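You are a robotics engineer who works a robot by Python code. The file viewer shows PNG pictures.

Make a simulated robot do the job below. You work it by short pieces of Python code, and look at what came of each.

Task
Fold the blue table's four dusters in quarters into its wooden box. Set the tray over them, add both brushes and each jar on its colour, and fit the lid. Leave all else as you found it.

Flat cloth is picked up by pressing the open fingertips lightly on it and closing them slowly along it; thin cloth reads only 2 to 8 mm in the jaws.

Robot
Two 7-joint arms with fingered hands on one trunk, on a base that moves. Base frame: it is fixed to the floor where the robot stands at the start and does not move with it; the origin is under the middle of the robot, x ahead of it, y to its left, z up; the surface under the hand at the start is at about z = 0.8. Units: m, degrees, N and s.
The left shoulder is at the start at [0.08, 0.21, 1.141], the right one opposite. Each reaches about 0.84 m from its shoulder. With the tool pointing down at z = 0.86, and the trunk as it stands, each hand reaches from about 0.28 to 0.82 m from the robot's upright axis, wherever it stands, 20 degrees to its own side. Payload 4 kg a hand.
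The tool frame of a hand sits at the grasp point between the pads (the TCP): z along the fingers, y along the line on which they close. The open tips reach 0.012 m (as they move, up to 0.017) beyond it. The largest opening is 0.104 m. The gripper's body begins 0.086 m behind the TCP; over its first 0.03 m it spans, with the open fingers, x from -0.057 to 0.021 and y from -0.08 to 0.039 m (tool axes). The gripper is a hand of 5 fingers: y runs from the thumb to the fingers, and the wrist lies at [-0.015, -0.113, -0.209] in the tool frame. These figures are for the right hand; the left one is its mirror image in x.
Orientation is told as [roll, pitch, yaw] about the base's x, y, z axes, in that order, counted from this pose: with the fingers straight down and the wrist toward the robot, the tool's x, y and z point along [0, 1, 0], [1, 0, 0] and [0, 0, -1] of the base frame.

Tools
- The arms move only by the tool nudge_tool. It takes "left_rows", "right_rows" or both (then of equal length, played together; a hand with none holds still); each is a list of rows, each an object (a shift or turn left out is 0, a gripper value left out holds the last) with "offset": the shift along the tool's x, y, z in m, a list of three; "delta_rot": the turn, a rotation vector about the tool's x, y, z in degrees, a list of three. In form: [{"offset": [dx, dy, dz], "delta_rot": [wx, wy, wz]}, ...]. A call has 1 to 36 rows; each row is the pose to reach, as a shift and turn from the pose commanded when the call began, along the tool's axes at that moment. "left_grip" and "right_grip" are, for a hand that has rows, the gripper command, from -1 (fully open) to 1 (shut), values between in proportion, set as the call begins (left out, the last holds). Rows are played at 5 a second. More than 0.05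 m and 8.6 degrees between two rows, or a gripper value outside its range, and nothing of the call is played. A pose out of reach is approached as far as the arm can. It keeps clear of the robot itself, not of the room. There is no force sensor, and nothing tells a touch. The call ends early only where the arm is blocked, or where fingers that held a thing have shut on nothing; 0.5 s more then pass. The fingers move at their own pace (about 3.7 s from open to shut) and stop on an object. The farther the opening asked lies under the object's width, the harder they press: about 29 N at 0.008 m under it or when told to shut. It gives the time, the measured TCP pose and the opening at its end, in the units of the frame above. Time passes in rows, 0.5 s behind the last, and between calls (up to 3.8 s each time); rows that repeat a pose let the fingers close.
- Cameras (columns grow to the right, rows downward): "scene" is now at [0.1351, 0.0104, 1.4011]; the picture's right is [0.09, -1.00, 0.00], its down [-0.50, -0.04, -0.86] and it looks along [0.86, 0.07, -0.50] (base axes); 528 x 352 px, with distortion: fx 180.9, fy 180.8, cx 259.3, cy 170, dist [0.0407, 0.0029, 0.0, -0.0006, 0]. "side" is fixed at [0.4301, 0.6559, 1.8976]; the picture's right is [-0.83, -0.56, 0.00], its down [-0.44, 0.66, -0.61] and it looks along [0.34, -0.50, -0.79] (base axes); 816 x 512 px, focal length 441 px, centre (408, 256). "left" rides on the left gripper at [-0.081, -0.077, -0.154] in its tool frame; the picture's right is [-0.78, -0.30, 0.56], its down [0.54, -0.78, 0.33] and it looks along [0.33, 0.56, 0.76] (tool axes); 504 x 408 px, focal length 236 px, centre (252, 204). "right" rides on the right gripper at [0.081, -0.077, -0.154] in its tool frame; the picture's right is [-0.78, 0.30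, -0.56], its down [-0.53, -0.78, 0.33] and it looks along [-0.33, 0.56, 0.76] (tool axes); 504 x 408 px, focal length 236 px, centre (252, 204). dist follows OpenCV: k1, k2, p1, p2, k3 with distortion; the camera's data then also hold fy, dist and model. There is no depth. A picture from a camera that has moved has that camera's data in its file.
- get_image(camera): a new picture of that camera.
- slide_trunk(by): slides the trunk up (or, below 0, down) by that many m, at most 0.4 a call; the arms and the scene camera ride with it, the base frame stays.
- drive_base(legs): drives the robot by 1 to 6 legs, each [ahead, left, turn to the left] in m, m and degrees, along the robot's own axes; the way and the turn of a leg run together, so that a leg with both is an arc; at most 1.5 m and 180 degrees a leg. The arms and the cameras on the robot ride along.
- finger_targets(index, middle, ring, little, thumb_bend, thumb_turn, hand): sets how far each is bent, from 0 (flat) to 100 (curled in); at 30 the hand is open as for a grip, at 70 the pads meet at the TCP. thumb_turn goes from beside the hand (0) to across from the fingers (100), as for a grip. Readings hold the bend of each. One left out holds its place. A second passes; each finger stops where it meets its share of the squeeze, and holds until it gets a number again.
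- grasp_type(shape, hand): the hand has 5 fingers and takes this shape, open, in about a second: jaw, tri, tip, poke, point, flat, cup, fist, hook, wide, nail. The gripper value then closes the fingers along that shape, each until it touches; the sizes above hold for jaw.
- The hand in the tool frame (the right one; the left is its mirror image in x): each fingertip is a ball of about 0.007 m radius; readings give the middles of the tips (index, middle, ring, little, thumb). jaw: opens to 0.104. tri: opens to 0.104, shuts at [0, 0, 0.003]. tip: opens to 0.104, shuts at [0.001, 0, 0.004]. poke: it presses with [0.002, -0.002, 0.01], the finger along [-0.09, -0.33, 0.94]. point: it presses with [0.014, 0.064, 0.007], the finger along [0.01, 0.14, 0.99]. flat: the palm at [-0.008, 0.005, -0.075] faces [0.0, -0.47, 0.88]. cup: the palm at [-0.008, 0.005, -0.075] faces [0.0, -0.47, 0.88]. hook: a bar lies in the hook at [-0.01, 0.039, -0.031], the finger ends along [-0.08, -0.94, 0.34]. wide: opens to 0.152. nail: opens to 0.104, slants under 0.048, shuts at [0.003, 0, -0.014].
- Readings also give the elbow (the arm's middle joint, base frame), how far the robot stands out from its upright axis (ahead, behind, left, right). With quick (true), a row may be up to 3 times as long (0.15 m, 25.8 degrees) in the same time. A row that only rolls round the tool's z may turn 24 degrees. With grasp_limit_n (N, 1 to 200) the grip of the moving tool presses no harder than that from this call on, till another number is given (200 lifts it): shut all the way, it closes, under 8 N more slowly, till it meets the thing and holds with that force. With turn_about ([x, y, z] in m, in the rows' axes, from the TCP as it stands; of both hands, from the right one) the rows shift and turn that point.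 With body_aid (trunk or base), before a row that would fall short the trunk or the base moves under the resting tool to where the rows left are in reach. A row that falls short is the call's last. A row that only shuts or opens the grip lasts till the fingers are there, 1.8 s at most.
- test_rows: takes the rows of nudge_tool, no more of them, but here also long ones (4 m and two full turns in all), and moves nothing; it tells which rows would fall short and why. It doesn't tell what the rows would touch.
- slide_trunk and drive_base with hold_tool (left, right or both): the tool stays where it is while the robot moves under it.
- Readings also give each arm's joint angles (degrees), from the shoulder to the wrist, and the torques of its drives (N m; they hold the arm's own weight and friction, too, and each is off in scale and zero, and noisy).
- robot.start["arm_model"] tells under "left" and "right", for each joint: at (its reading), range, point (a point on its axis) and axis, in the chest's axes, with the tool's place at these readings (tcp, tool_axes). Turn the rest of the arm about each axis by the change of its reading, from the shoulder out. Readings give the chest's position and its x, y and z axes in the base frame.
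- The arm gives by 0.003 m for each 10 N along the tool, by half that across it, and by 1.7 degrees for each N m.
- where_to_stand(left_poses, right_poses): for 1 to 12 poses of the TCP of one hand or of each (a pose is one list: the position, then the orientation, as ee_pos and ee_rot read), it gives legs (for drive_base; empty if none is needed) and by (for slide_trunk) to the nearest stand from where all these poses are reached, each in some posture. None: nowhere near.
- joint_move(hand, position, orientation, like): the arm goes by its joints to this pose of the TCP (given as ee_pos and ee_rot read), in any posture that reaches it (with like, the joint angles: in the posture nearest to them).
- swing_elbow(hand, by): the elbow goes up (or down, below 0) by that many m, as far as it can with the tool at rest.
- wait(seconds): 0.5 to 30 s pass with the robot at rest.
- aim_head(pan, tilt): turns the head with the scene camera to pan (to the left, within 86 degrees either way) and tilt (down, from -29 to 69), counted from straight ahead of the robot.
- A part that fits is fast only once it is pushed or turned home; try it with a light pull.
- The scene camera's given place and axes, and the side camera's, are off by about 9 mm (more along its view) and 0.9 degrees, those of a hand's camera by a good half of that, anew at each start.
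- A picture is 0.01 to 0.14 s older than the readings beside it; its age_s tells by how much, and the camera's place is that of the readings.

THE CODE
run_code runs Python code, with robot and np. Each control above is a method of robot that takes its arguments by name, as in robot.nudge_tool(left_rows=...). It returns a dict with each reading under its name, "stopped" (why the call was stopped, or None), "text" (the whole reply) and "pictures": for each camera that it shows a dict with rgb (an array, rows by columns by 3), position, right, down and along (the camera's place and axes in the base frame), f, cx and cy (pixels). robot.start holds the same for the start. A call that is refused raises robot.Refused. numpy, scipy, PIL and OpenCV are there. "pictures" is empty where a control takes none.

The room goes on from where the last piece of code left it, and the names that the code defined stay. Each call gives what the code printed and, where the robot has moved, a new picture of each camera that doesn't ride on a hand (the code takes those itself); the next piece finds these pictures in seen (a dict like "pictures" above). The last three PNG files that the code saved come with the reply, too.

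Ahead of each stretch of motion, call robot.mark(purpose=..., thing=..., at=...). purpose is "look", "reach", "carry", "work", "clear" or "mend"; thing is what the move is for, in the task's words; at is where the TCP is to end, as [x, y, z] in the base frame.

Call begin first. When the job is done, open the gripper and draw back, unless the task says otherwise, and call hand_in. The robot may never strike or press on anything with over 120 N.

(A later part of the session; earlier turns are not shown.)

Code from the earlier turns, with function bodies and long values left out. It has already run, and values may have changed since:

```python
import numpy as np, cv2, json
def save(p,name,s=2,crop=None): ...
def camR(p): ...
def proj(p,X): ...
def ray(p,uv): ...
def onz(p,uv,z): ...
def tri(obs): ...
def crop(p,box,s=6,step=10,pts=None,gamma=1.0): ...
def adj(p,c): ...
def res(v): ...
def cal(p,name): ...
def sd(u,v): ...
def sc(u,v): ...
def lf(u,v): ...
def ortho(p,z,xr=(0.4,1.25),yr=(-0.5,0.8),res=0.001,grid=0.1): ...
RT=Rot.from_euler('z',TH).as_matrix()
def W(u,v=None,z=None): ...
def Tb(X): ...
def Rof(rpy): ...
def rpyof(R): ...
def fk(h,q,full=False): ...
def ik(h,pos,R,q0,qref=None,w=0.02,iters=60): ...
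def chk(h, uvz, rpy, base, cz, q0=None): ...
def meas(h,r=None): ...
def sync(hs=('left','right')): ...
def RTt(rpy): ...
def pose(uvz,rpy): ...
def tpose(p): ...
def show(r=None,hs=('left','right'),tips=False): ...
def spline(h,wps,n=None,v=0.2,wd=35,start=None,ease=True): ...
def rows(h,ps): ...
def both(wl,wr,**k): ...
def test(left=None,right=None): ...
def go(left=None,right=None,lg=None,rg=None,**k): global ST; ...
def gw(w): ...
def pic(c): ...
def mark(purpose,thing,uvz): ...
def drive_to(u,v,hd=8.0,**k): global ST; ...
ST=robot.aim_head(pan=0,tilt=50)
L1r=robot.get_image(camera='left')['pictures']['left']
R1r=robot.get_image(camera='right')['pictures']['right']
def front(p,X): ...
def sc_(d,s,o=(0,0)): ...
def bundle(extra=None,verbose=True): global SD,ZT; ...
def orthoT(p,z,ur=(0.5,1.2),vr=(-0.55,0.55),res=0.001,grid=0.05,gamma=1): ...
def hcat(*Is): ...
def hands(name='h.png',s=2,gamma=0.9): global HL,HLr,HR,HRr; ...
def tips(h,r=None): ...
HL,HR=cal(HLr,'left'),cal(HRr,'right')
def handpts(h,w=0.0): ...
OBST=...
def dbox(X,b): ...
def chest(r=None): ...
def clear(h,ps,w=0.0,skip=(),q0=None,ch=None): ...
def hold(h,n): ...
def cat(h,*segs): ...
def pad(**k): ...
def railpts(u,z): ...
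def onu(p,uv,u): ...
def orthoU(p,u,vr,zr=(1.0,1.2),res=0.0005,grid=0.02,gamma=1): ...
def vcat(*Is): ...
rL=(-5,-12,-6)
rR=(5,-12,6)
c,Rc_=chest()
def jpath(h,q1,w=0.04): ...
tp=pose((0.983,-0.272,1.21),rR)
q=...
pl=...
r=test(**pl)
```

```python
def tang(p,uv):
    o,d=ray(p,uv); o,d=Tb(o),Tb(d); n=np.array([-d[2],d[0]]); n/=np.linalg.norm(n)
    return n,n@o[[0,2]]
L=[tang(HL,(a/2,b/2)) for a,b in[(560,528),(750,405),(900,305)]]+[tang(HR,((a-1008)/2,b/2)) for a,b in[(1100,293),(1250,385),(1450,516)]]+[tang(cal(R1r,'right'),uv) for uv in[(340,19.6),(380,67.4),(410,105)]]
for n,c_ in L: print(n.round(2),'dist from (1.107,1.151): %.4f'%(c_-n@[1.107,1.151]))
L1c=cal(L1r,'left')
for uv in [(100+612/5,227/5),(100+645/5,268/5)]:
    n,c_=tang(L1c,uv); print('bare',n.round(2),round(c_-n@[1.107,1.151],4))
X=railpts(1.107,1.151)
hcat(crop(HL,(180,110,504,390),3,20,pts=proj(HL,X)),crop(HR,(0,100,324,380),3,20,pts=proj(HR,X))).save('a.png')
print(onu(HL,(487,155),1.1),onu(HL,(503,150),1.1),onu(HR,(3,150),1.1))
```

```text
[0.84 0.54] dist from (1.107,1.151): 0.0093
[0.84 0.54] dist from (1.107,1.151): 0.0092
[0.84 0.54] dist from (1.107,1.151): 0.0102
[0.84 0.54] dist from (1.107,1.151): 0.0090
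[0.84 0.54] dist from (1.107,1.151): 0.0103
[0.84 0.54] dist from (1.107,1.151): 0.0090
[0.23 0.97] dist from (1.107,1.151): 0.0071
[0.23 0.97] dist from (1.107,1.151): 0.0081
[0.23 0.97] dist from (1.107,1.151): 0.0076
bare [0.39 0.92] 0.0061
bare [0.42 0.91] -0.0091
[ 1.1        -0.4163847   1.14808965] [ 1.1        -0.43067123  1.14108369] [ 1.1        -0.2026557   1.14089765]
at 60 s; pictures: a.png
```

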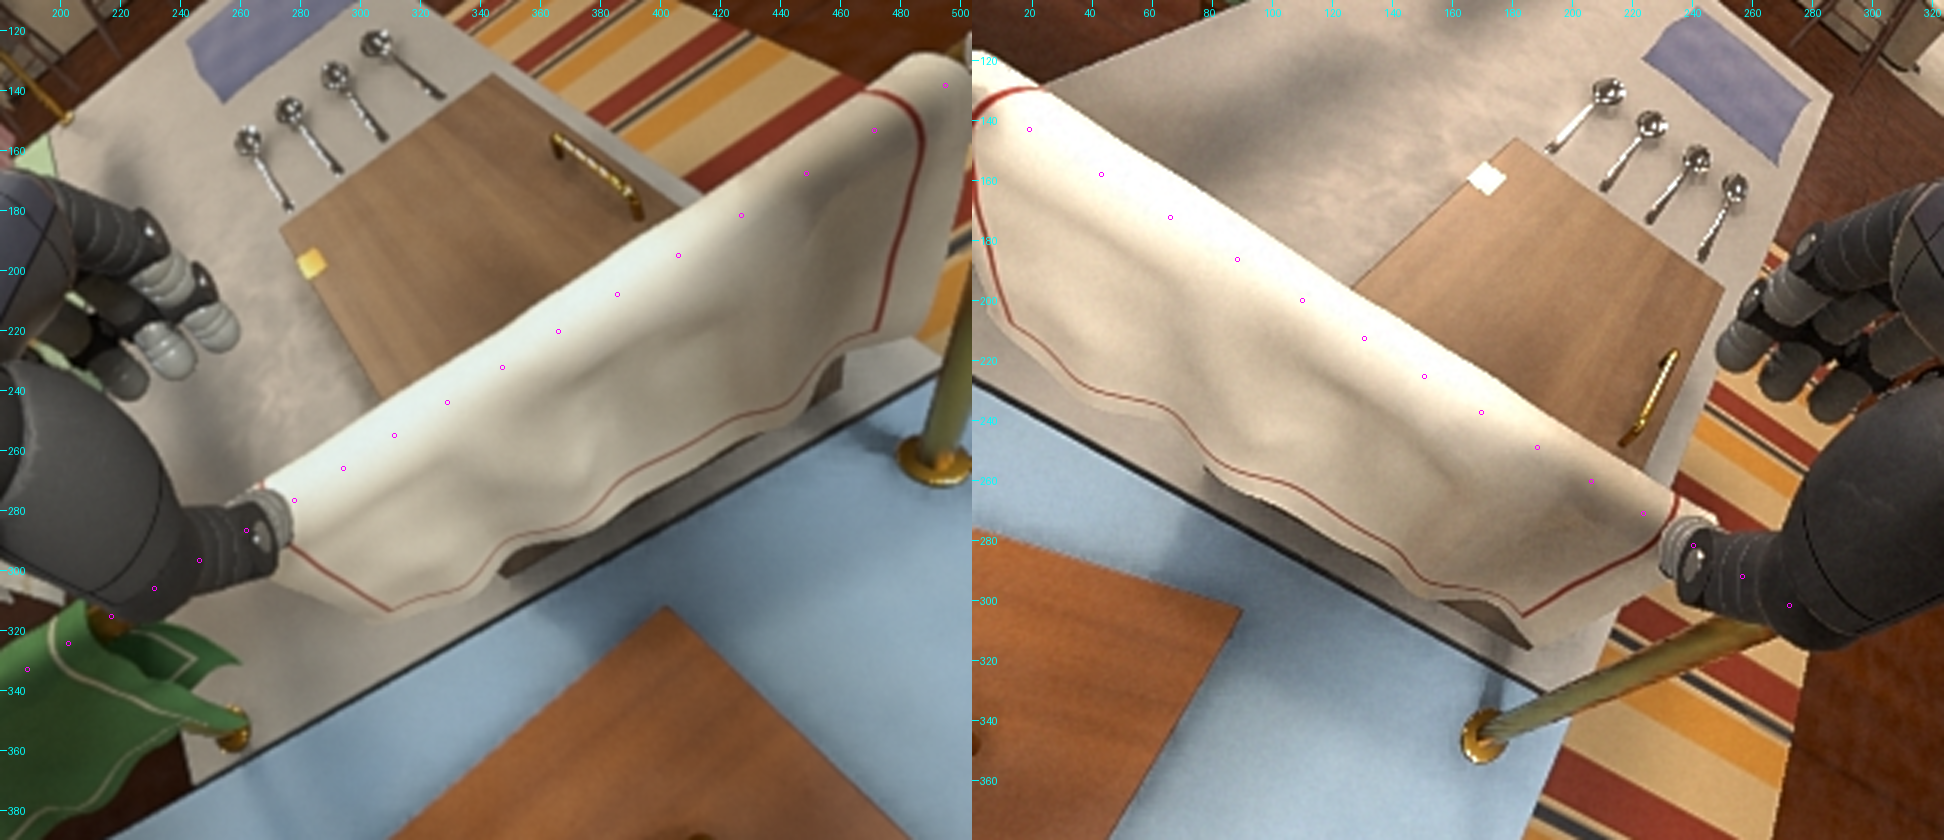

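```python
def rail_pose(v,h,o): 
    zt=Rof(o)[:,2]; return (tuple(np.array([1.1085,v,1.1495])-zt*(0.003+h)),o)
mark('reach','white duster',rail_pose(-0.212,0.001,rL)[0])
go(**both([rail_pose(-0.212,0.001,rL)],[rail_pose(-0.407,0.001,rR)],n=6)); show()
mark('work','white duster',rail_pose(-0.212,0.001,rL)[0])
go(left=hold('left',5),right=hold('right',5),lg=1,rg=1,grasp_limit_n=10); show(tips=True); hands()
print(Tb(tips('left')).round(4),Tb(tips('right')).round(4))
```

```text
t 62.5 stopped None base [ 0.35 -0.22] 8.2 chest z 1.2518
  left [ 1.1068 -0.2111  1.1539] [ -5.  -12.1  -6.3] dev mm [-0.9  0.5  0.5] w 0.0416 q [3.2, 106.9, -110.7, 41.3, 91.4, -45.4, 40.2] elb [0.72 0.02 1.35]
  right [ 1.1074 -0.4066  1.1549] [  5.1 -11.8   5.8] dev mm [-0.3  0.9  1.5] w 0.0423 q [-14.3, 81.1, 43.7, 49.9, -24.3, -73.9, -23.9] elb [ 0.72 -0.34  1.19]
t 65.7 stopped None base [ 0.35 -0.22] 8.2 chest z 1.2518
  left [ 1.1076 -0.2105  1.1572] [ -5.  -12.4  -6.3] dev mm [-0.1  1.1  3.8] w 0.0095 q [3.3, 107.0, -110.5, 41.3, 91.4, -45.3, 40.1] elb [0.72 0.03 1.35]
    bend [63.0, 64.0, 68.0, 71.0, 65.0, 100.0] tips [[-0.0058, 0.0142, 0.0051], [0.0117, 0.0137, 0.0051], [0.0282, 0.0102, 0.0017], [0.0418, 0.006, -0.0121], [-0.0007, -0.0151, 0.0032]] tq [0.94, 14.31, 1.61, -0.47, 0.18, 0.06, 0.02]
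  right [ 1.1079 -0.4066  1.1578] [  5.  -12.3   6. ] dev mm [0.2 0.8 4.4] w 0.008 q [-14.3, 81.2, 43.7, 50.1, -24.0, -73.8, -24.2] elb [ 0.72 -0.34  1.19]
    bend [64.0, 66.0, 67.0, 70.0, 68.0, 100.0] tips [[0.0065, 0.013, 0.0049], [-0.0112, 0.0128, 0.004], [-0.0288, 0.0102, 0.0021], [-0.0432, 0.0083, -0.0128], [0.0009, -0.0155, 0.0034]] tq [0.63, 14.32, -2.78, 2.15, -0.06, 0.0, -0.04]
[[ 1.1217 -0.2183  1.1558]
 [ 1.1234 -0.201   1.1542]
 [ 1.1214 -0.1839  1.1553]
 [ 1.1163 -0.1685  1.1667]
 [ 1.0935 -0.2099  1.1509]] [[ 1.1207 -0.3984  1.1564]
 [ 1.1225 -0.416   1.1557]
 [ 1.1218 -0.4339  1.1555]
 [ 1.1187 -0.4499  1.1683]
 [ 1.0934 -0.407   1.1513]]
at 66 s; pictures: scene, side
```

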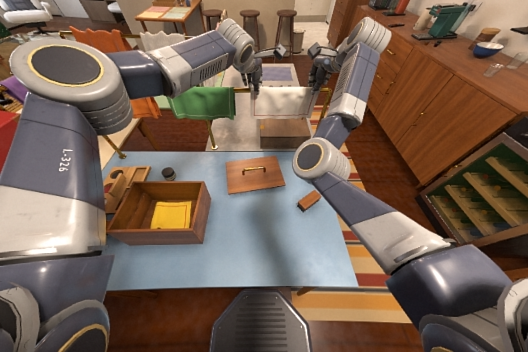

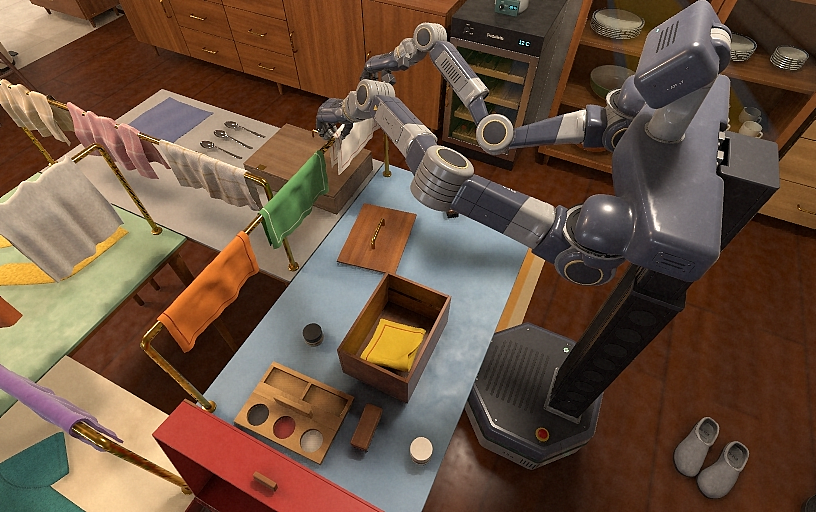

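View /workdir/runs/start0/h.png

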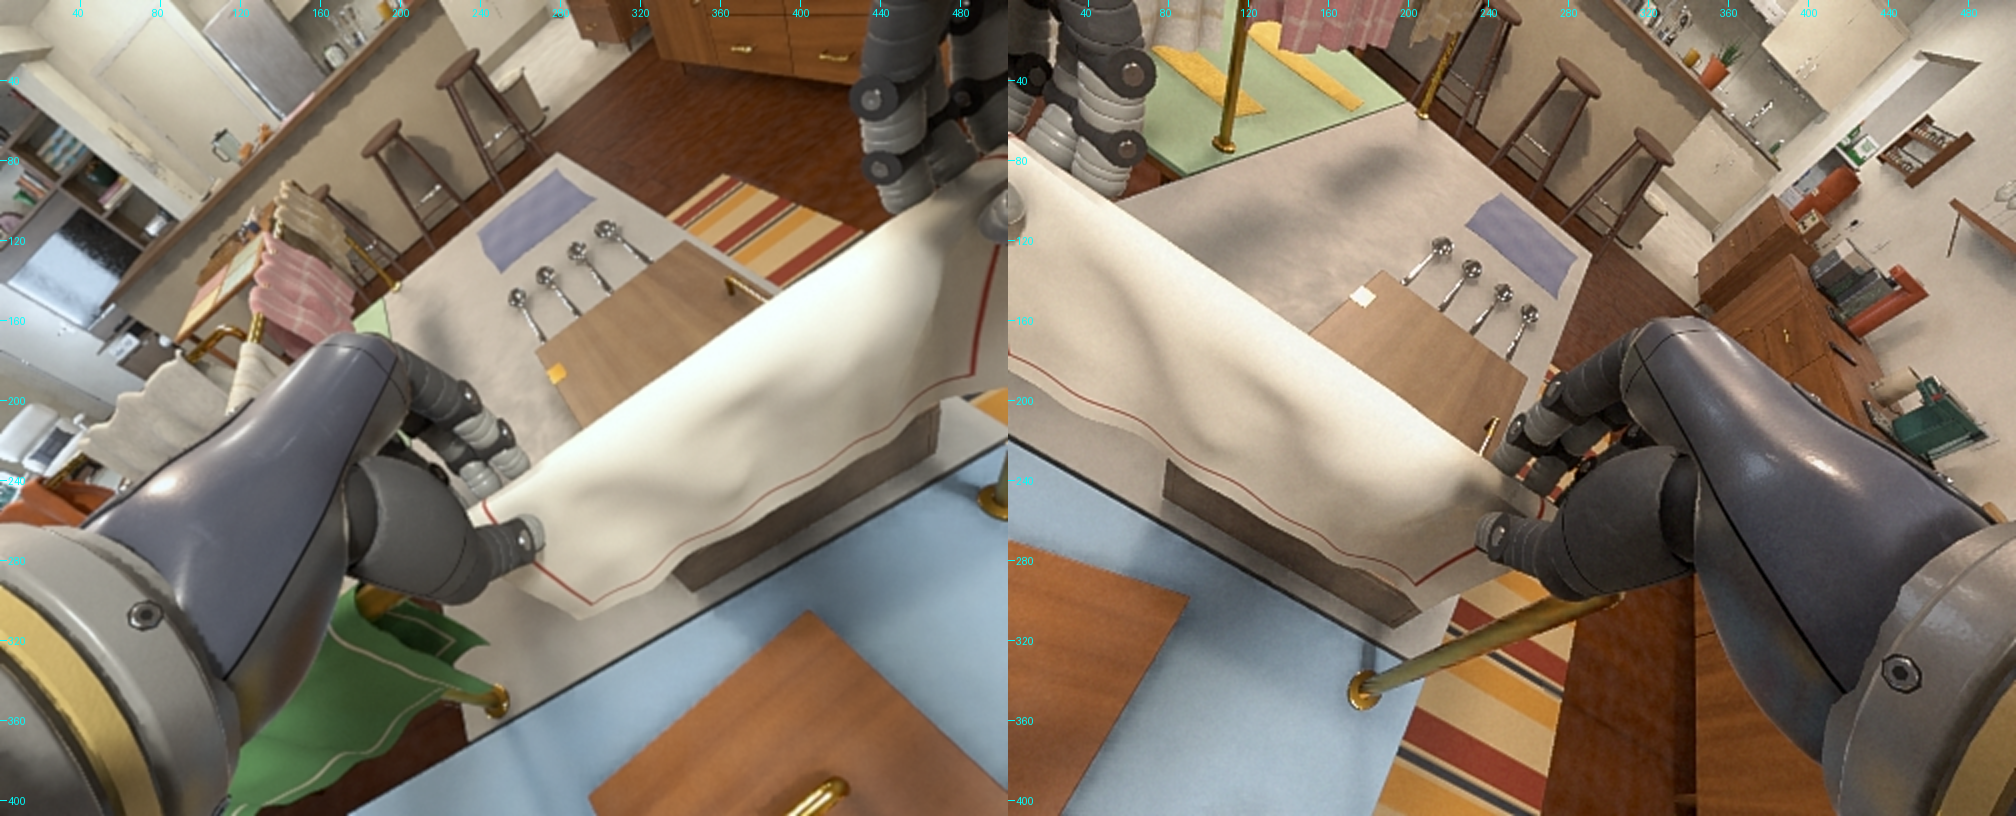

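```python
mark('work','white duster',rail_pose(-0.212,0.016,rL)[0])
go(**both([rail_pose(-0.212,0.016,rL)],[rail_pose(-0.407,0.016,rR)],n=13,ease=False)); show(tips=True); hands()
print(Tb(tips('left')).round(4),Tb(tips('right')).round(4))
```

```text
t 69.1 stopped None base [ 0.35 -0.22] 8.2 chest z 1.2516
  left [ 1.1036 -0.2096  1.169 ] [ -5.  -12.2  -6.3] dev mm [-1.2  0.3  1. ] w 0.0028 q [3.5, 108.9, -111.2, 41.9, 93.4, -46.3, 39.7] elb [0.71 0.03 1.36]
    bend [69.0, 70.0, 71.0, 71.0, 69.0, 100.0] tips [[-0.0052, 0.0073, 0.0043], [0.0096, 0.0067, 0.0036], [0.0267, 0.0045, 0.0], [0.0417, 0.0032, -0.0125], [-0.0014, -0.0064, 0.0022]] tq [1.2, 16.1, 2.76, -2.15, -0.16, 0.45, 0.0]
  right [ 1.1042 -0.4084  1.1696] [  5.1 -12.1   5.9] dev mm [-0.5  0.7  1.6] w 0.0053 q [-14.1, 82.4, 43.1, 50.4, -24.4, -75.5, -23.8] elb [ 0.72 -0.34  1.2 ]
    bend [69.0, 68.0, 71.0, 71.0, 69.0, 100.0] tips [[0.0051, 0.0092, 0.0037], [-0.0117, 0.0102, 0.0036], [-0.0279, 0.0038, -0.0004], [-0.0421, 0.0065, -0.0121], [0.0013, -0.0056, 0.0009]] tq [0.36, 16.13, -3.21, 2.77, 0.27, 0.71, -0.04]
[[ 1.1109 -0.216   1.1668]
 [ 1.112  -0.2013  1.1661]
 [ 1.1113 -0.1837  1.1677]
 [ 1.1095 -0.1674  1.1783]
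 [ 1.0976 -0.2106  1.1656]] [[ 1.1133 -0.402   1.1684]
 [ 1.1163 -0.4185  1.1672]
 [ 1.1112 -0.4356  1.1684]
 [ 1.1132 -0.4507  1.1791]
 [ 1.0988 -0.4075  1.1677]]
at 69 s; pictures: scene, side
```

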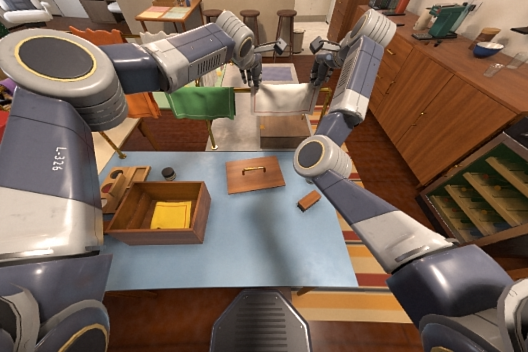

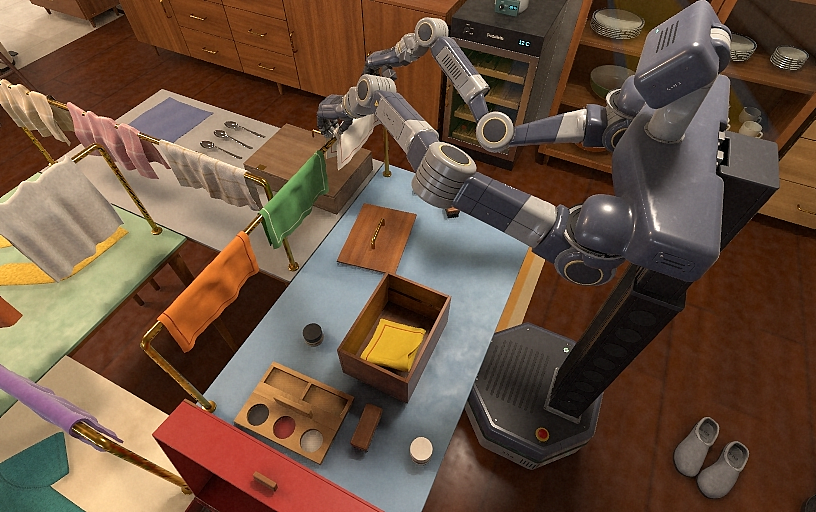

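View /workdir/runs/start0/h.png

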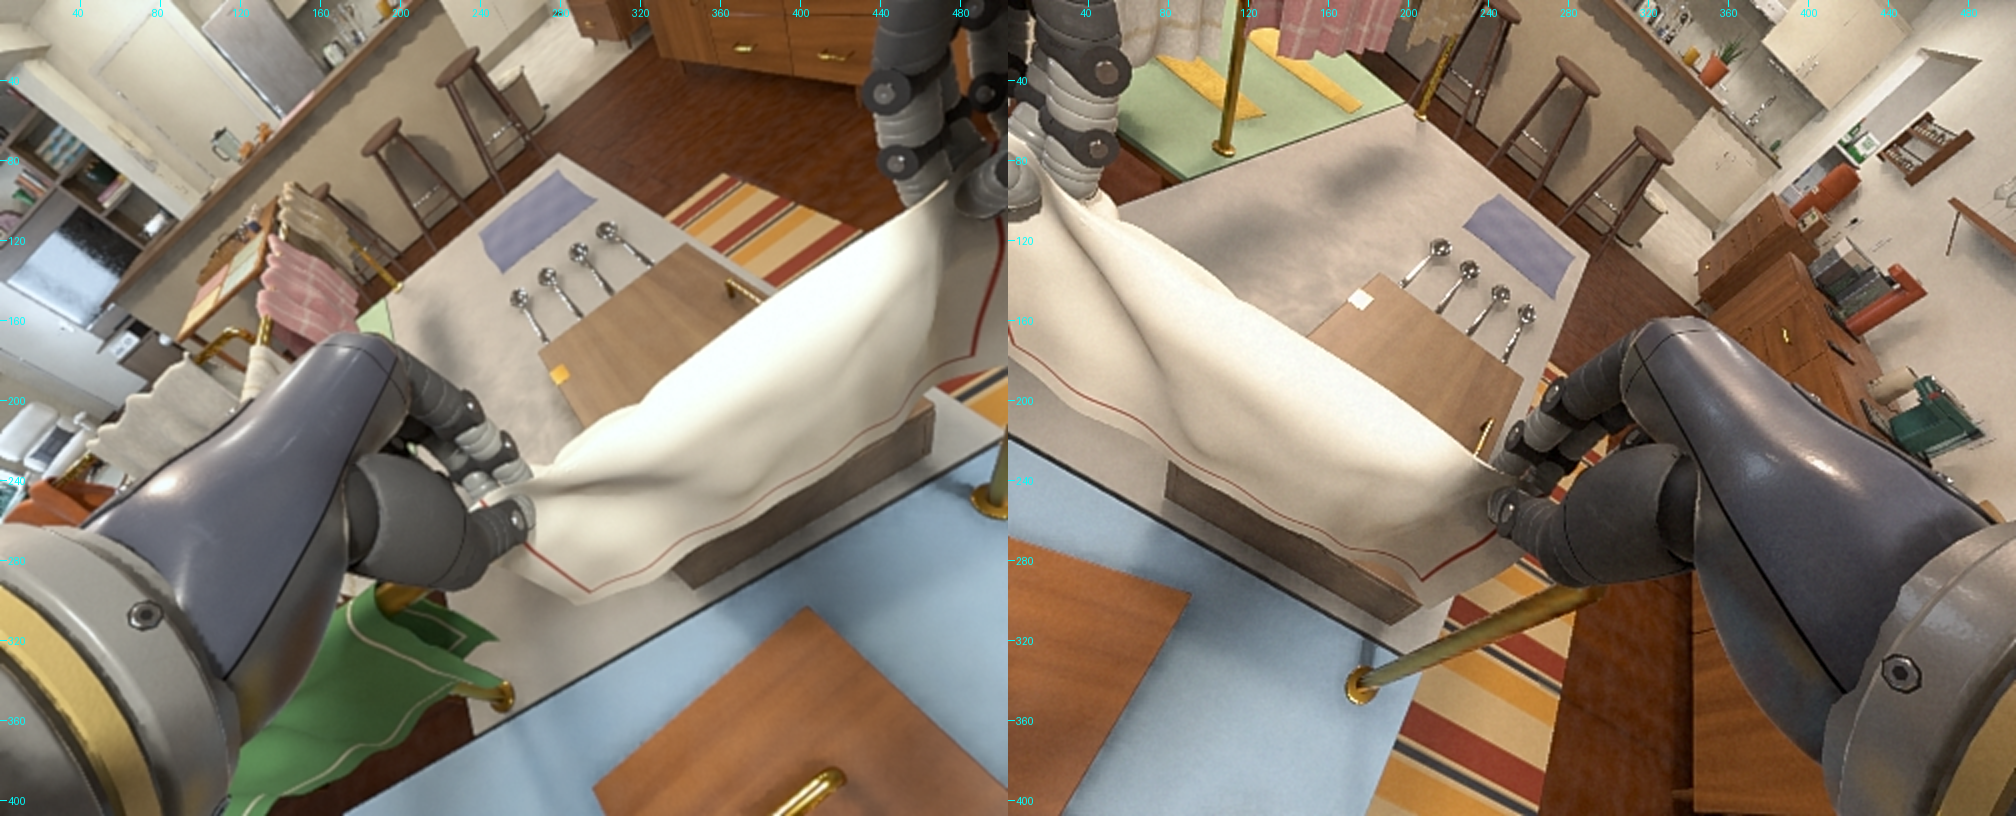

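```python
def two(wps,vl,vr,oL=(-5,-6),oR=(5,6),**k):
    """wps: (u,z,pitch[,dv])"""
    wl=[((w[0],vl+(w[3] if len(w)>3 else 0),w[1]),(oL[0],w[2],oL[1])) for w in wps]
    wr=[((w[0],vr+(w[3] if len(w)>3 else 0),w[1]),(oR[0],w[2],oR[1])) for w in wps]
    return both(wl,wr,**k)
pl=two([(1.097,1.21,-13),(1.065,1.26,-14),(1.01,1.265,-14),(0.975,1.22,-12)],-0.2098,-0.4092,v=0.11)
r=test(**pl)
if 'every row is in reach' in r['text']:
    mark('carry','white duster',(0.975,-0.21,1.22))
    go(**pl); show(tips=True); hands()
```

```text
every row is in reach
left fingertips at the last pose, as now bent (base frame): [[1.002, -0.077, 1.218], [1.001, -0.062, 1.216], [0.997, -0.044, 1.218], [0.994, -0.029, 1.229], [0.988, -0.073, 1.217]]
right fingertips at the last pose, as now bent (base frame): [[1.029, -0.26, 1.22], [1.034, -0.277, 1.219], [1.033, -0.295, 1.219], [1.036, -0.309, 1.23], [1.017, -0.269, 1.218]]
t 74.3 stopped None base [ 0.35 -0.22] 8.2 chest z 1.2521
  left [ 0.9731 -0.2087  1.2199] [ -5.2 -12.2  -5.7] dev mm [-1.9  1.1 -0.1] w 0.0024 q [11.7, 87.4, -54.1, 78.6, 42.2, -88.5, 46.7] elb [0.72 0.07 1.23]
    bend [69.0, 71.0, 71.0, 71.0, 69.0, 100.0] tips [[-0.0052, 0.0073, 0.0043], [0.01, 0.0058, 0.0024], [0.0267, 0.0045, 0.0], [0.0417, 0.0032, -0.0125], [-0.0014, -0.0064, 0.0022]] tq [1.61, 15.28, 4.24, 1.59, -0.57, 0.94, -0.03]
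  right [ 0.9737 -0.4077  1.2215] [  5.1 -12.    6.2] dev mm [-1.3  1.5  1.5] w 0.0035 q [-24.3, 79.2, 41.3, 85.1, -27.7, -101.0, -30.4] elb [ 0.69 -0.3   1.18]
    bend [69.0, 69.0, 71.0, 71.0, 71.0, 100.0] tips [[0.0059, 0.0085, 0.0044], [-0.0114, 0.0086, 0.0042], [-0.0279, 0.0038, -0.0004], [-0.0428, 0.0064, -0.0122], [0.0001, -0.0038, 0.0007]] tq [0.39, 14.12, -4.37, 1.26, 0.43, 0.73, -0.08]
at 74 s; pictures: scene, side
```

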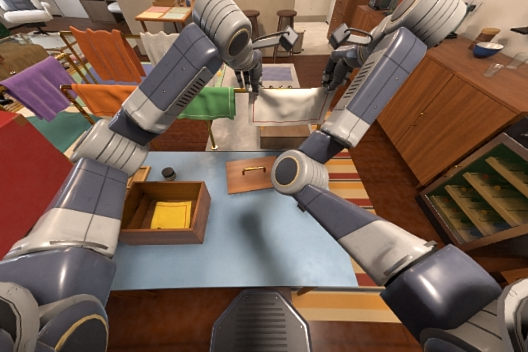

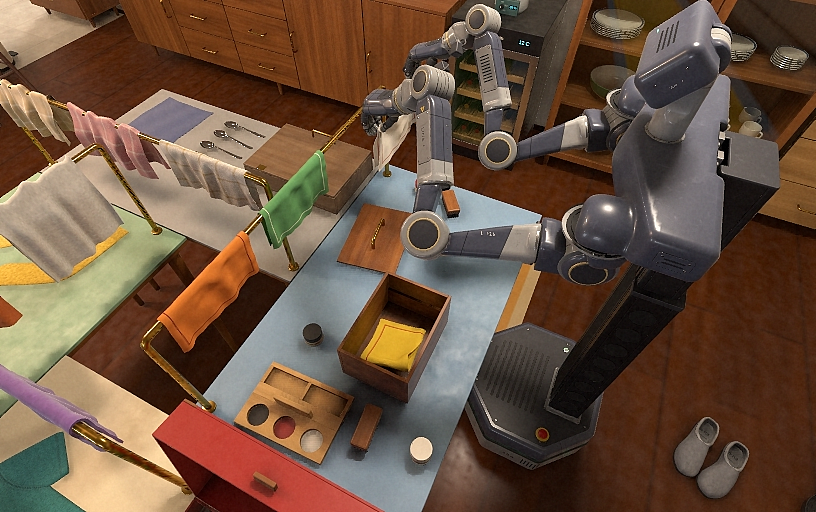

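View /workdir/runs/start0/h.png

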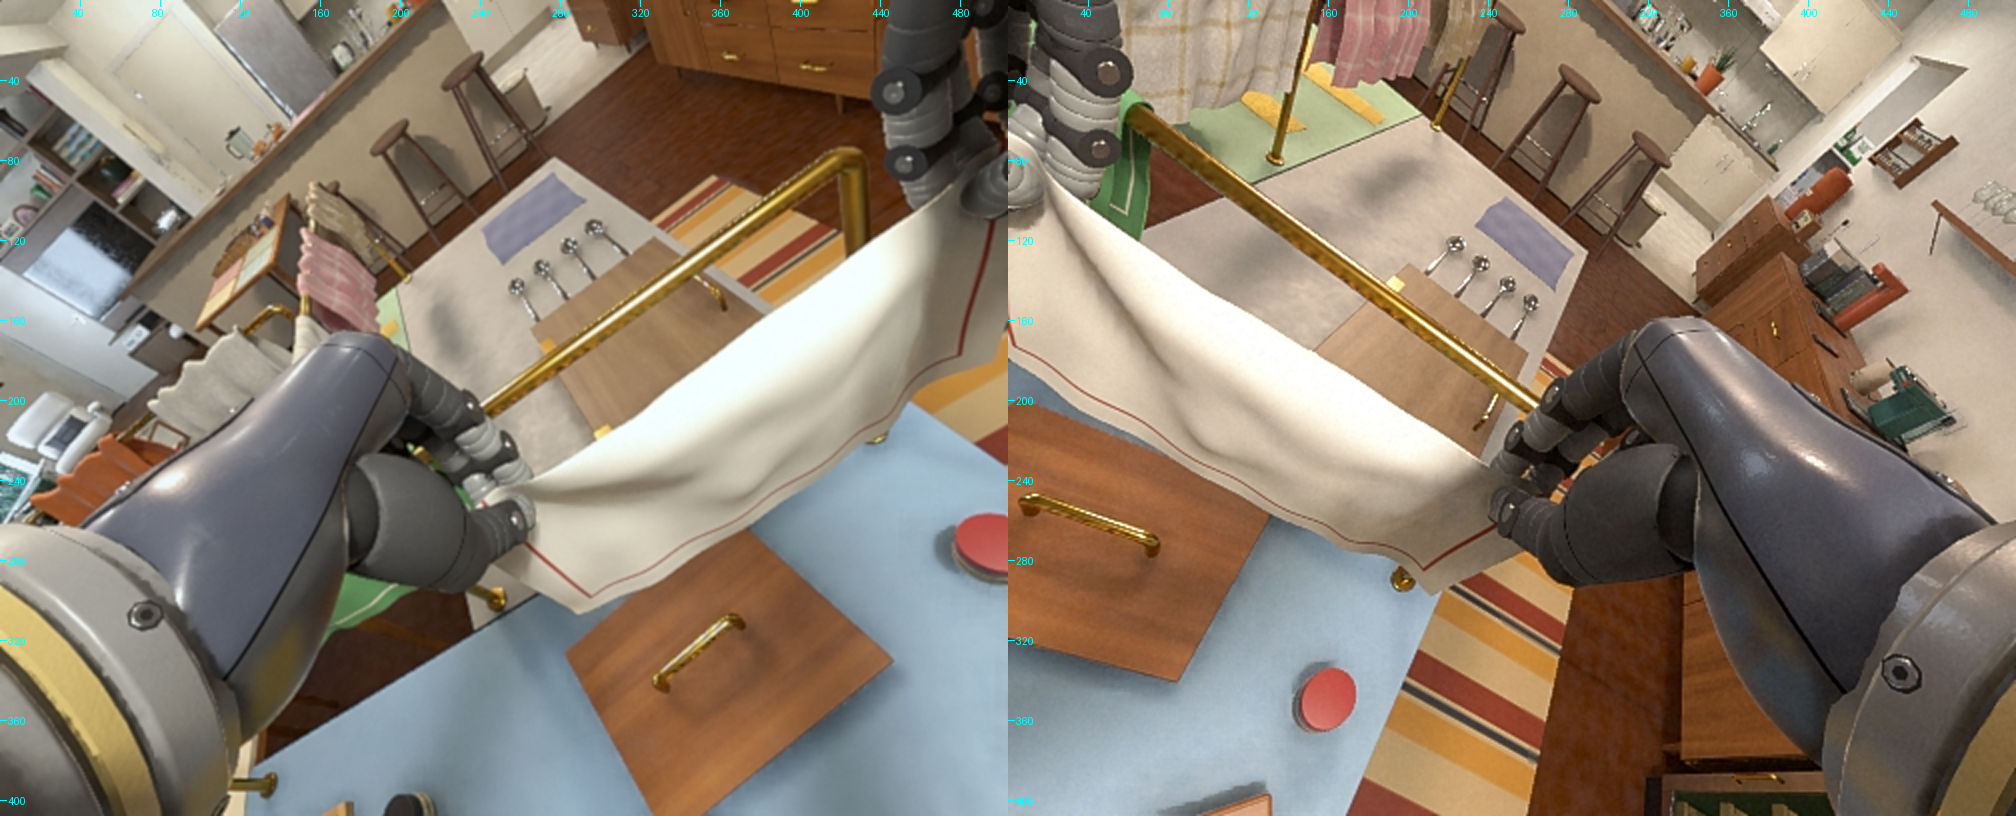

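```python
KEEP={'lidL':HLr,'lidR':HRr,'yelBox':None}
for o in ([(HL,(296,299)),(HR,(3.5,172.5))],[(HL,(480.5,177.5)),(HR,(207.5,291))]):
    X,e=tri(o); print(Tb(X).round(3),e)
mark('carry','white duster',(0.835,-0.11,1.22))
drive_to(0.212,-0.118); show()
vl,vr=-0.114,-0.314
pl=two([(0.865,1.05,-11),(0.868,0.95,-10),(0.845,0.912,-12),(0.80,0.872,-17),(0.755,0.836,-22),(0.728,0.823,-24)],vl,vr,oL=(-4,-7),oR=(4,8),v=0.14)
print(len(pl['left']))
for h in pl: clear(h,pl[h])
r=test(**pl); hands()
```

```text
[ 0.967 -0.195  1.114] [[-0.4, -0.7], [-0.8, 0.7]]
[ 0.979 -0.418  1.105] [[2.0, 1.5], [0.9, -1.8]]
t 76.7 stopped None base [ 0.212 -0.121] 8.0 chest z 1.2521
  left [ 0.8343 -0.1086  1.2207] [ -5.2 -12.3  -5.9] dev mm [0. 0. 0.] w 0.0024 q [11.6, 87.5, -54.0, 78.4, 42.3, -88.5, 46.6] elb [0.58 0.17 1.23]
  right [ 0.8345 -0.308   1.2216] [  5.  -12.    6.1] dev mm [0. 0. 0.] w 0.0035 q [-24.3, 79.2, 41.3, 84.9, -27.7, -100.9, -30.4] elb [ 0.55 -0.2   1.18]
21
left ikerr 0.000 q [42.0, 17.0, -91.0, 87.0, -33.0, -44.0, 66.0] {'boxN': (0.032, 19, [0.035, -0.03, -0.118]), 'boxR': (0.032, 19, [0.035, -0.03, -0.118]), 'table': (0.01, 20, [-0.0, -0.007, 0.002])}
right ikerr 0.000 q [-85.0, 20.0, 114.0, 93.0, 35.0, -45.0, -62.0] {'table': (0.01, 20, [0.0, -0.007, 0.002])}
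every row is in reach
left fingertips at the last pose, as now bent (base frame): [[0.746, -0.016, 0.823], [0.744, -0.001, 0.822], [0.741, 0.016, 0.823], [0.736, 0.031, 0.833], [0.733, -0.013, 0.818]]
right fingertips at the last pose, as now bent (base frame): [[0.773, -0.2, 0.823], [0.778, -0.217, 0.822], [0.777, -0.235, 0.822], [0.779, -0.25, 0.833], [0.762, -0.209, 0.82]]
at 77 s; pictures: scene, side
```

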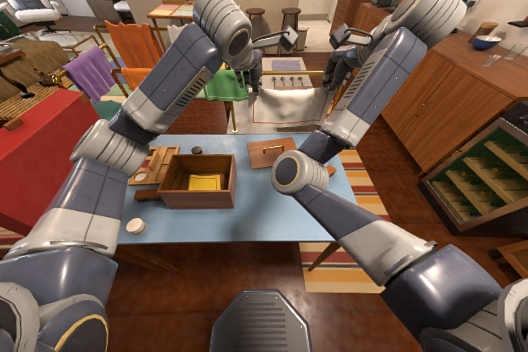

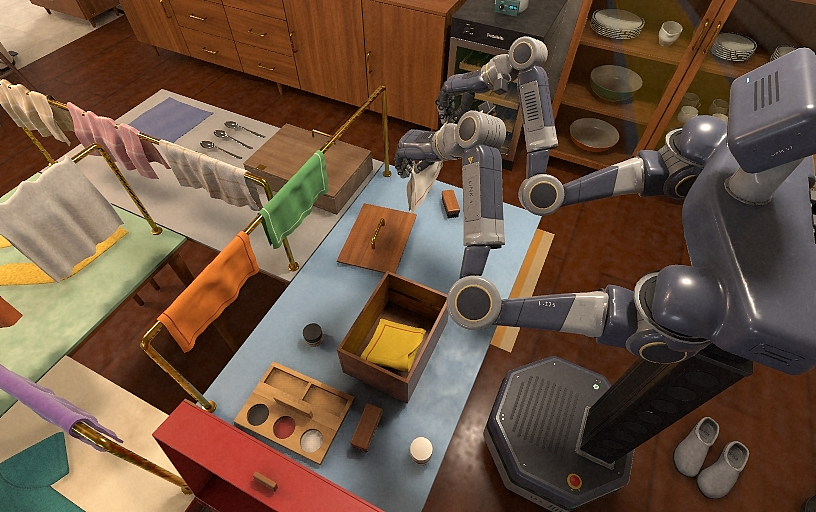

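```python
pl=two([(0.86,1.06,-11),(0.865,0.955,-10),(0.832,0.916,-13),(0.785,0.874,-18),(0.745,0.838,-22),(0.72,0.823,-24)],vl,vr,oL=(-4,-7),oR=(4,8),v=0.13)
r=test(**pl)
if 'every row is in reach' in r['text']:
    mark('work','white duster',(0.72,vl,0.823))
    go(**pl); show(); hands()
```

```text
every row is in reach
left fingertips at the last pose, as now bent (base frame): [[0.738, -0.018, 0.823], [0.736, -0.003, 0.822], [0.733, 0.015, 0.823], [0.728, 0.03, 0.833], [0.725, -0.014, 0.818]]
right fingertips at the last pose, as now bent (base frame): [[0.765, -0.201, 0.823], [0.77, -0.218, 0.822], [0.769, -0.236, 0.822], [0.771, -0.251, 0.833], [0.754, -0.21, 0.82]]
t 84.4 stopped None base [ 0.212 -0.121] 8.0 chest z 1.2523
  left [ 0.7197 -0.1146  0.823 ] [ -3.7 -23.8  -7.2] dev mm [-0.3 -0.6  0. ] w 0.0024 q [43.3, 23.0, -99.5, 88.2, -32.5, -48.0, 73.1] elb [0.37 0.19 0.98]
  right [ 0.7204 -0.3139  0.8228] [  4.2 -24.    8.1] dev mm [ 0.4  0.1 -0.2] w 0.0035 q [-64.0, -15.9, 58.4, 94.8, 26.1, -25.9, -10.1] elb [ 0.24 -0.41  0.97]
at 84 s; pictures: scene, side
```

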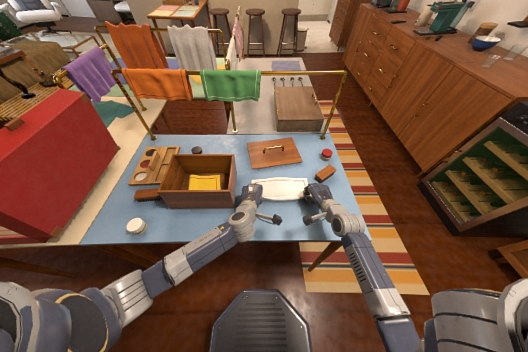

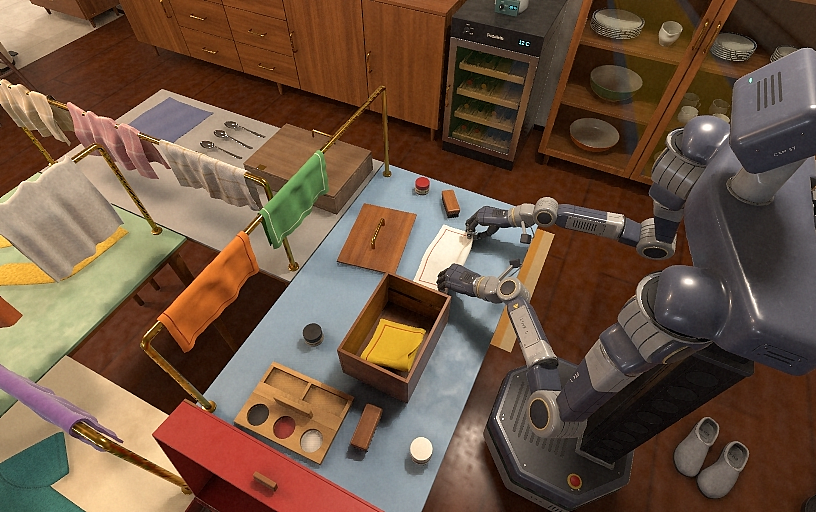

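View /workdir/runs/start0/h.png

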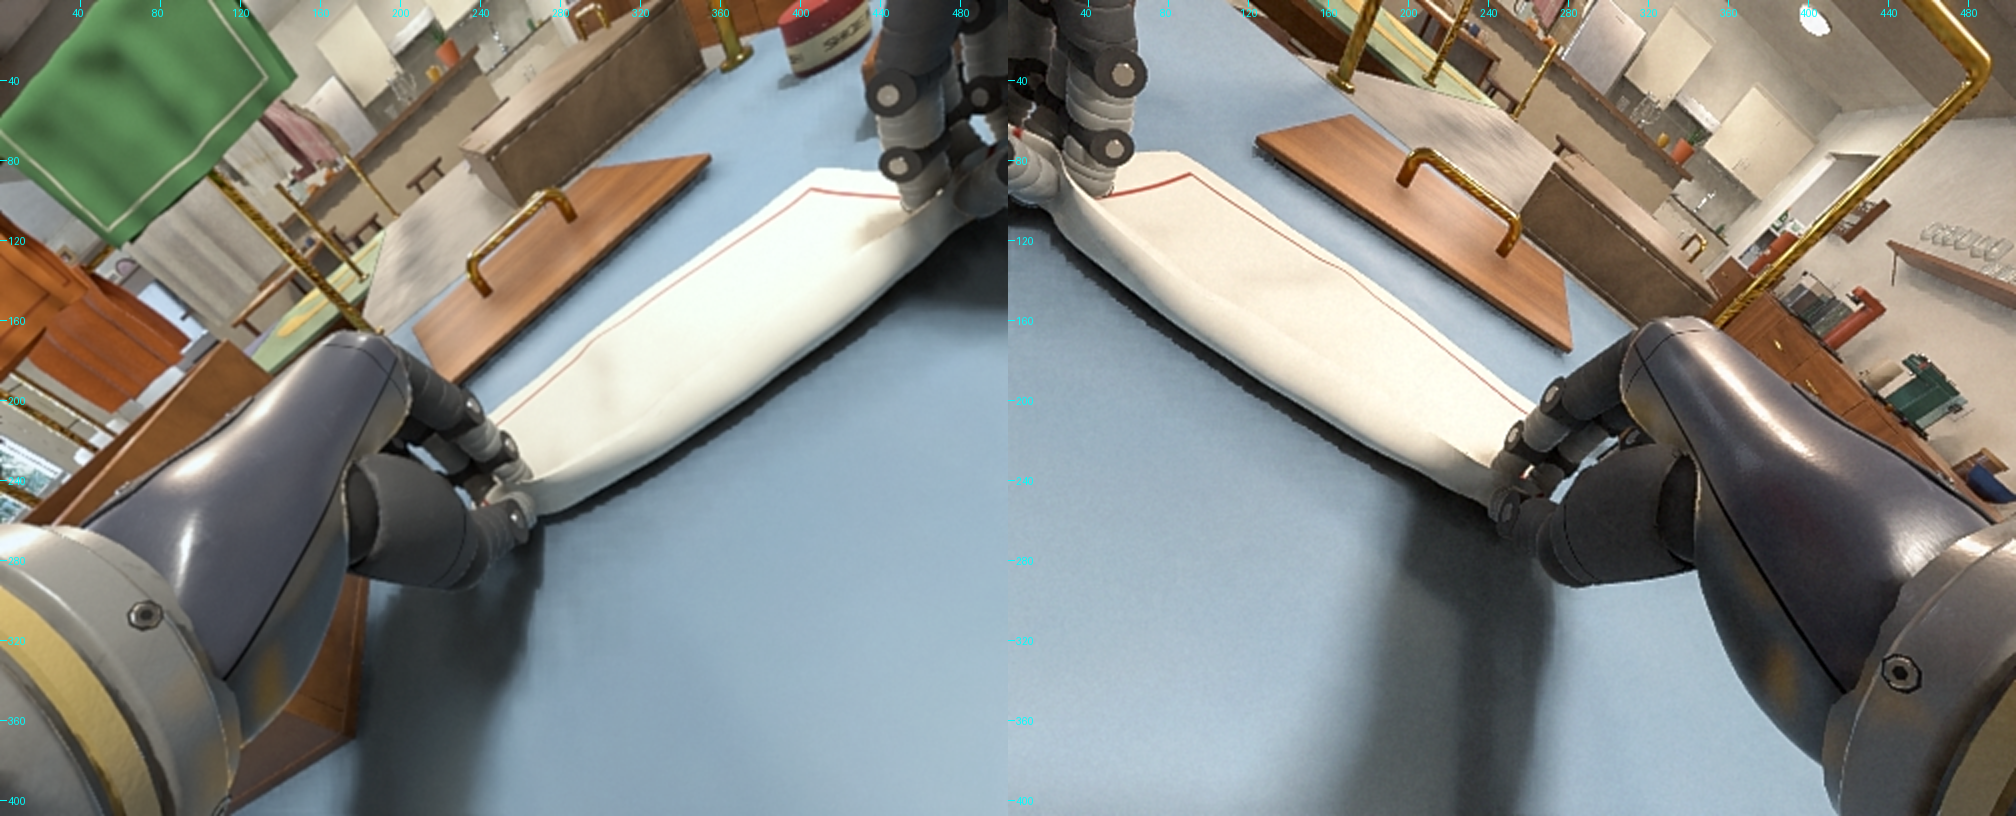

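```python
def release(vl,vr,u,pitch=-24):
    return pad(left=cat('left',4,([((u-0.016,vl,0.834),(-4,pitch,-7)),((u-0.028,vl-0.003,0.868),(-3,pitch+5,-10))],dict(n=5))),
               right=cat('right',4,([((u-0.016,vr,0.834),(4,pitch,8)),((u-0.028,vr-0.005,0.868),(3,pitch+5,8))],dict(n=5))))
pl=release(vl,vr,0.72)
# would the right arm get from there to its waiting place and on to the rail?
fut=spline('right',[((0.80,-0.40,0.97),(2,-8,10)),((0.97,-0.235,1.21),rR)],start=pl['right'][-1])
print(robot.test_rows(right_rows=rows('right',pl['right']+fut))['text'].split('\n')[0])
mark('clear','white duster',(0.692,vl-0.003,0.868))
go(**pl,lg=gw(0.062),rg=gw(0.042),grasp_limit_n=200); show(); hands()
SDn=pic('side'); ur,vr_=(0.66,0.9),(-0.38,-0.05)
hcat(orthoT(HL,0.803,ur,vr_,0.0005),orthoT(HR,0.803,ur,vr_,0.0005),orthoT(SDn,0.803,ur,vr_,0.0005)).save('a.png')
```

```text
every row is in reach
t 87.7 stopped None base [ 0.212 -0.121] 8.0 chest z 1.2523
  left [ 0.6918 -0.1183  0.8678] [ -3.1 -19.1 -10. ] dev mm [-0.2 -1.3 -0.2] w 0.0626 q [44.1, 25.8, -99.8, 100.2, -19.5, -58.4, 61.2] elb [0.38 0.2  0.98]
  right [ 0.6926 -0.3183  0.8682] [  3.3 -18.9   7.8] dev mm [0.6 0.7 0.2] w 0.043 q [-57.5, -16.4, 55.1, 107.8, 20.5, -42.3, -4.5] elb [ 0.23 -0.4   0.97]
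at 88 s; pictures: scene, side, a.png
```

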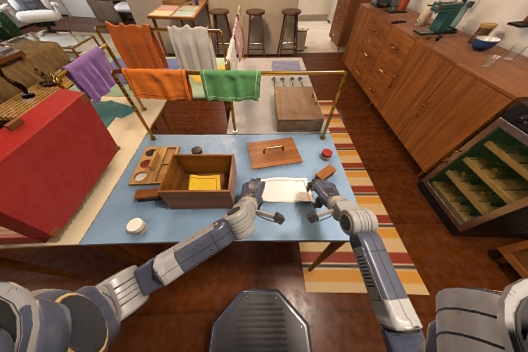

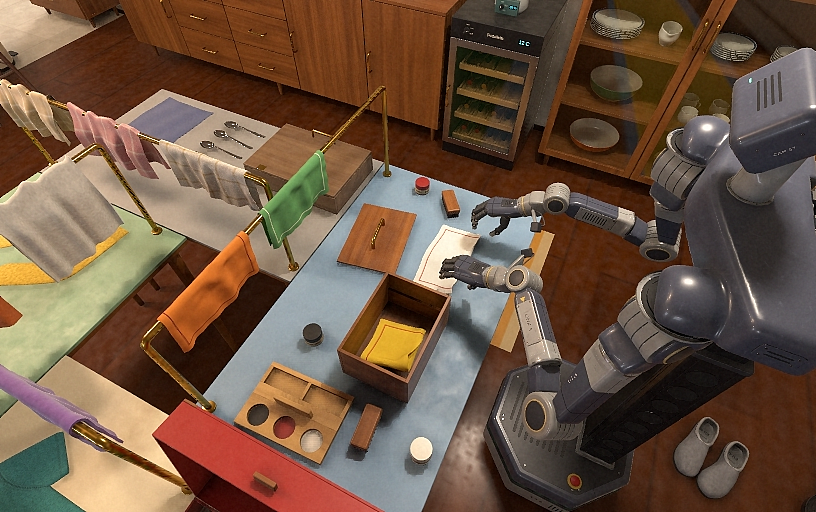

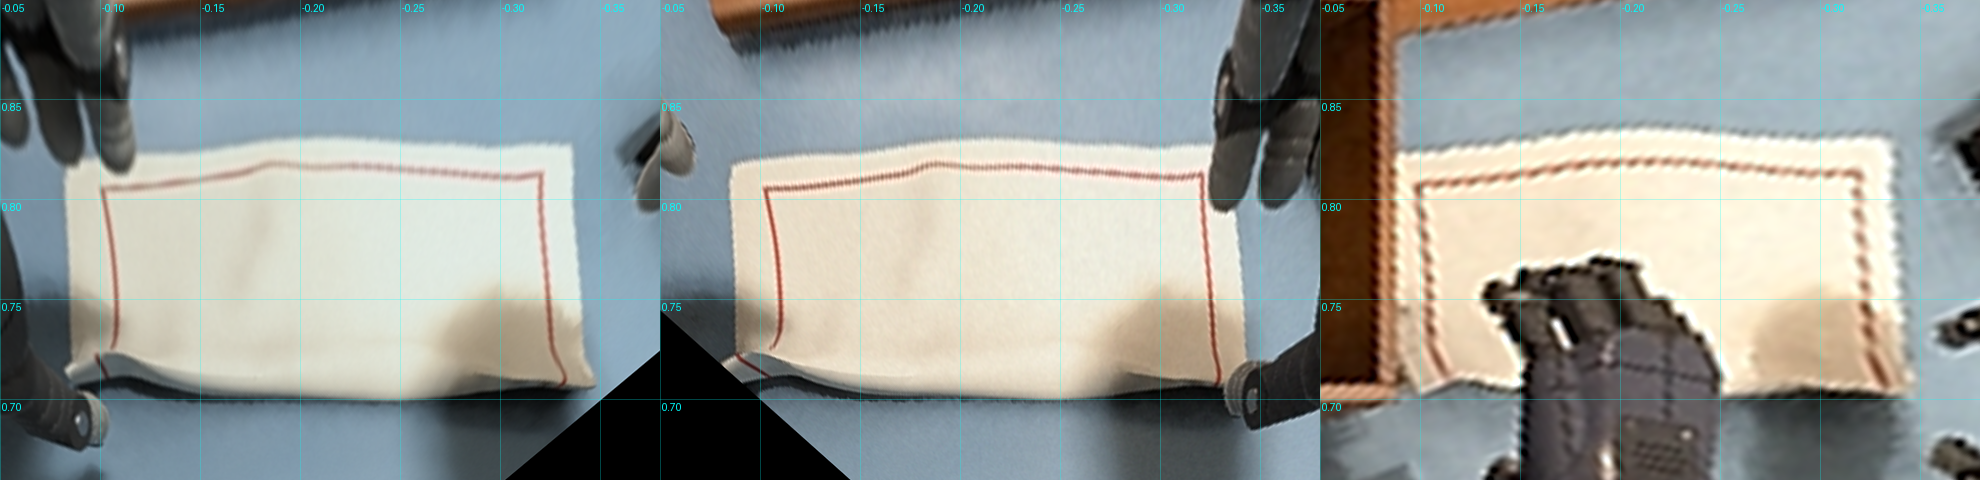

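View /workdir/runs/start0/h.png

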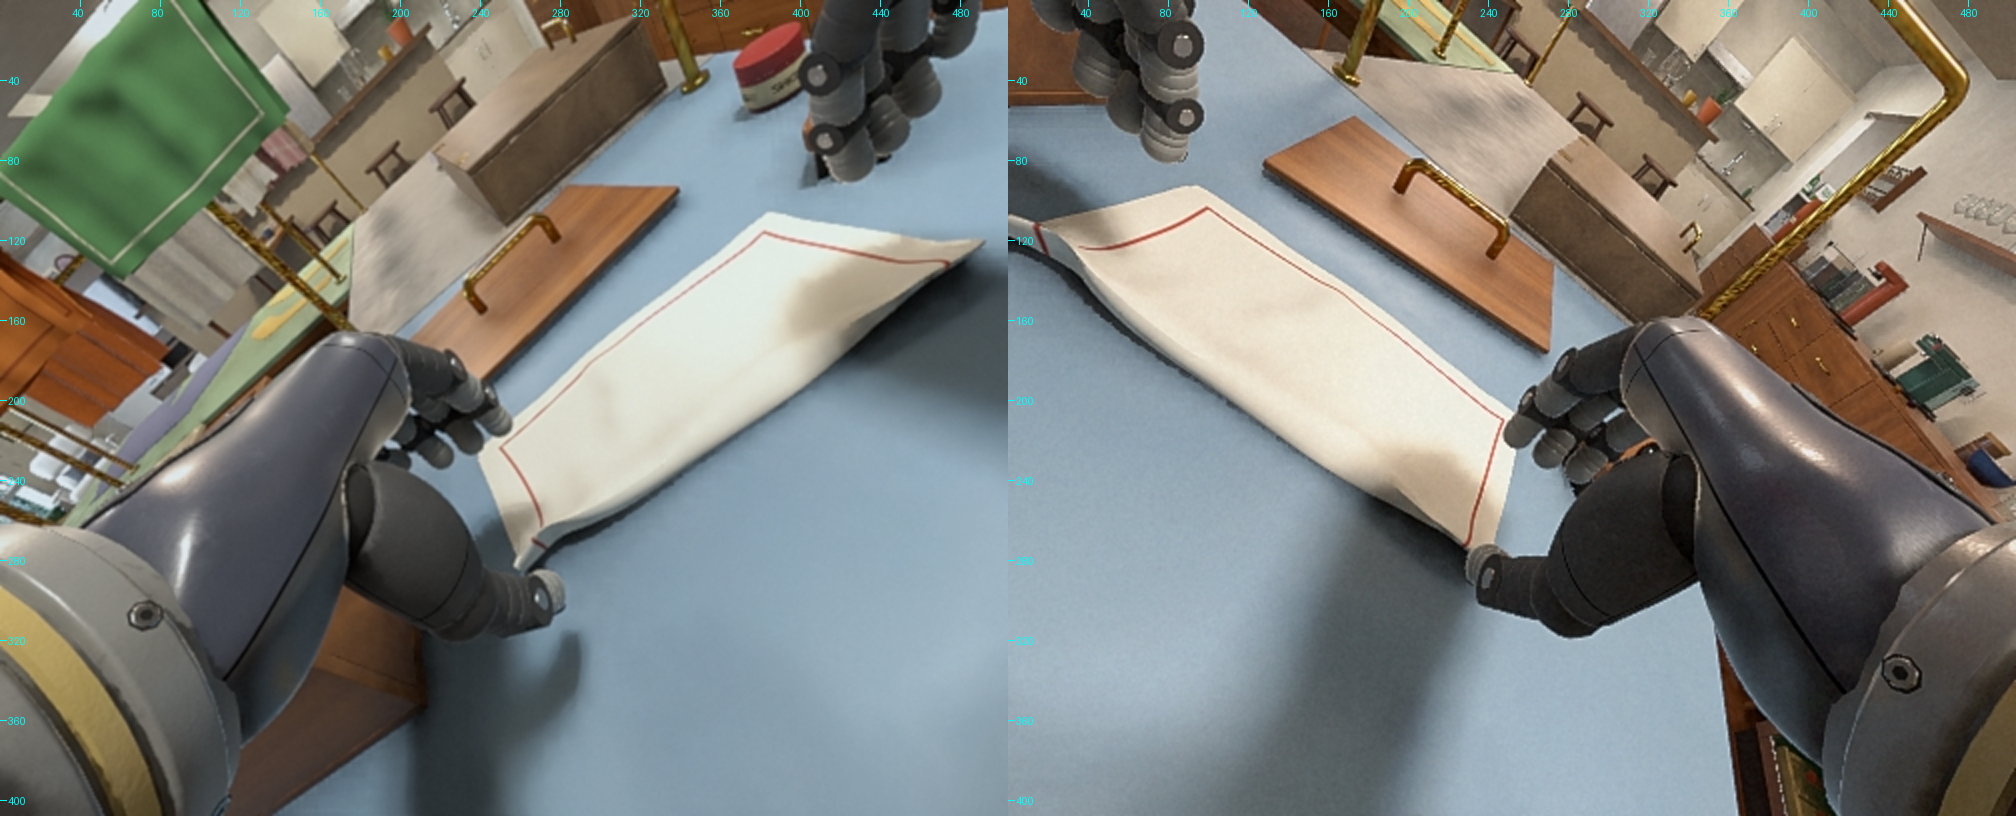

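```python
vcat(crop(HL,(230,95,500,295),5,20,gamma=1.6),).save('a.png')
crop(HR,(0,80,270,290),5,20,gamma=1.6).save('b.png')
```

```text
at 88 s; pictures: a.png, b.png
```

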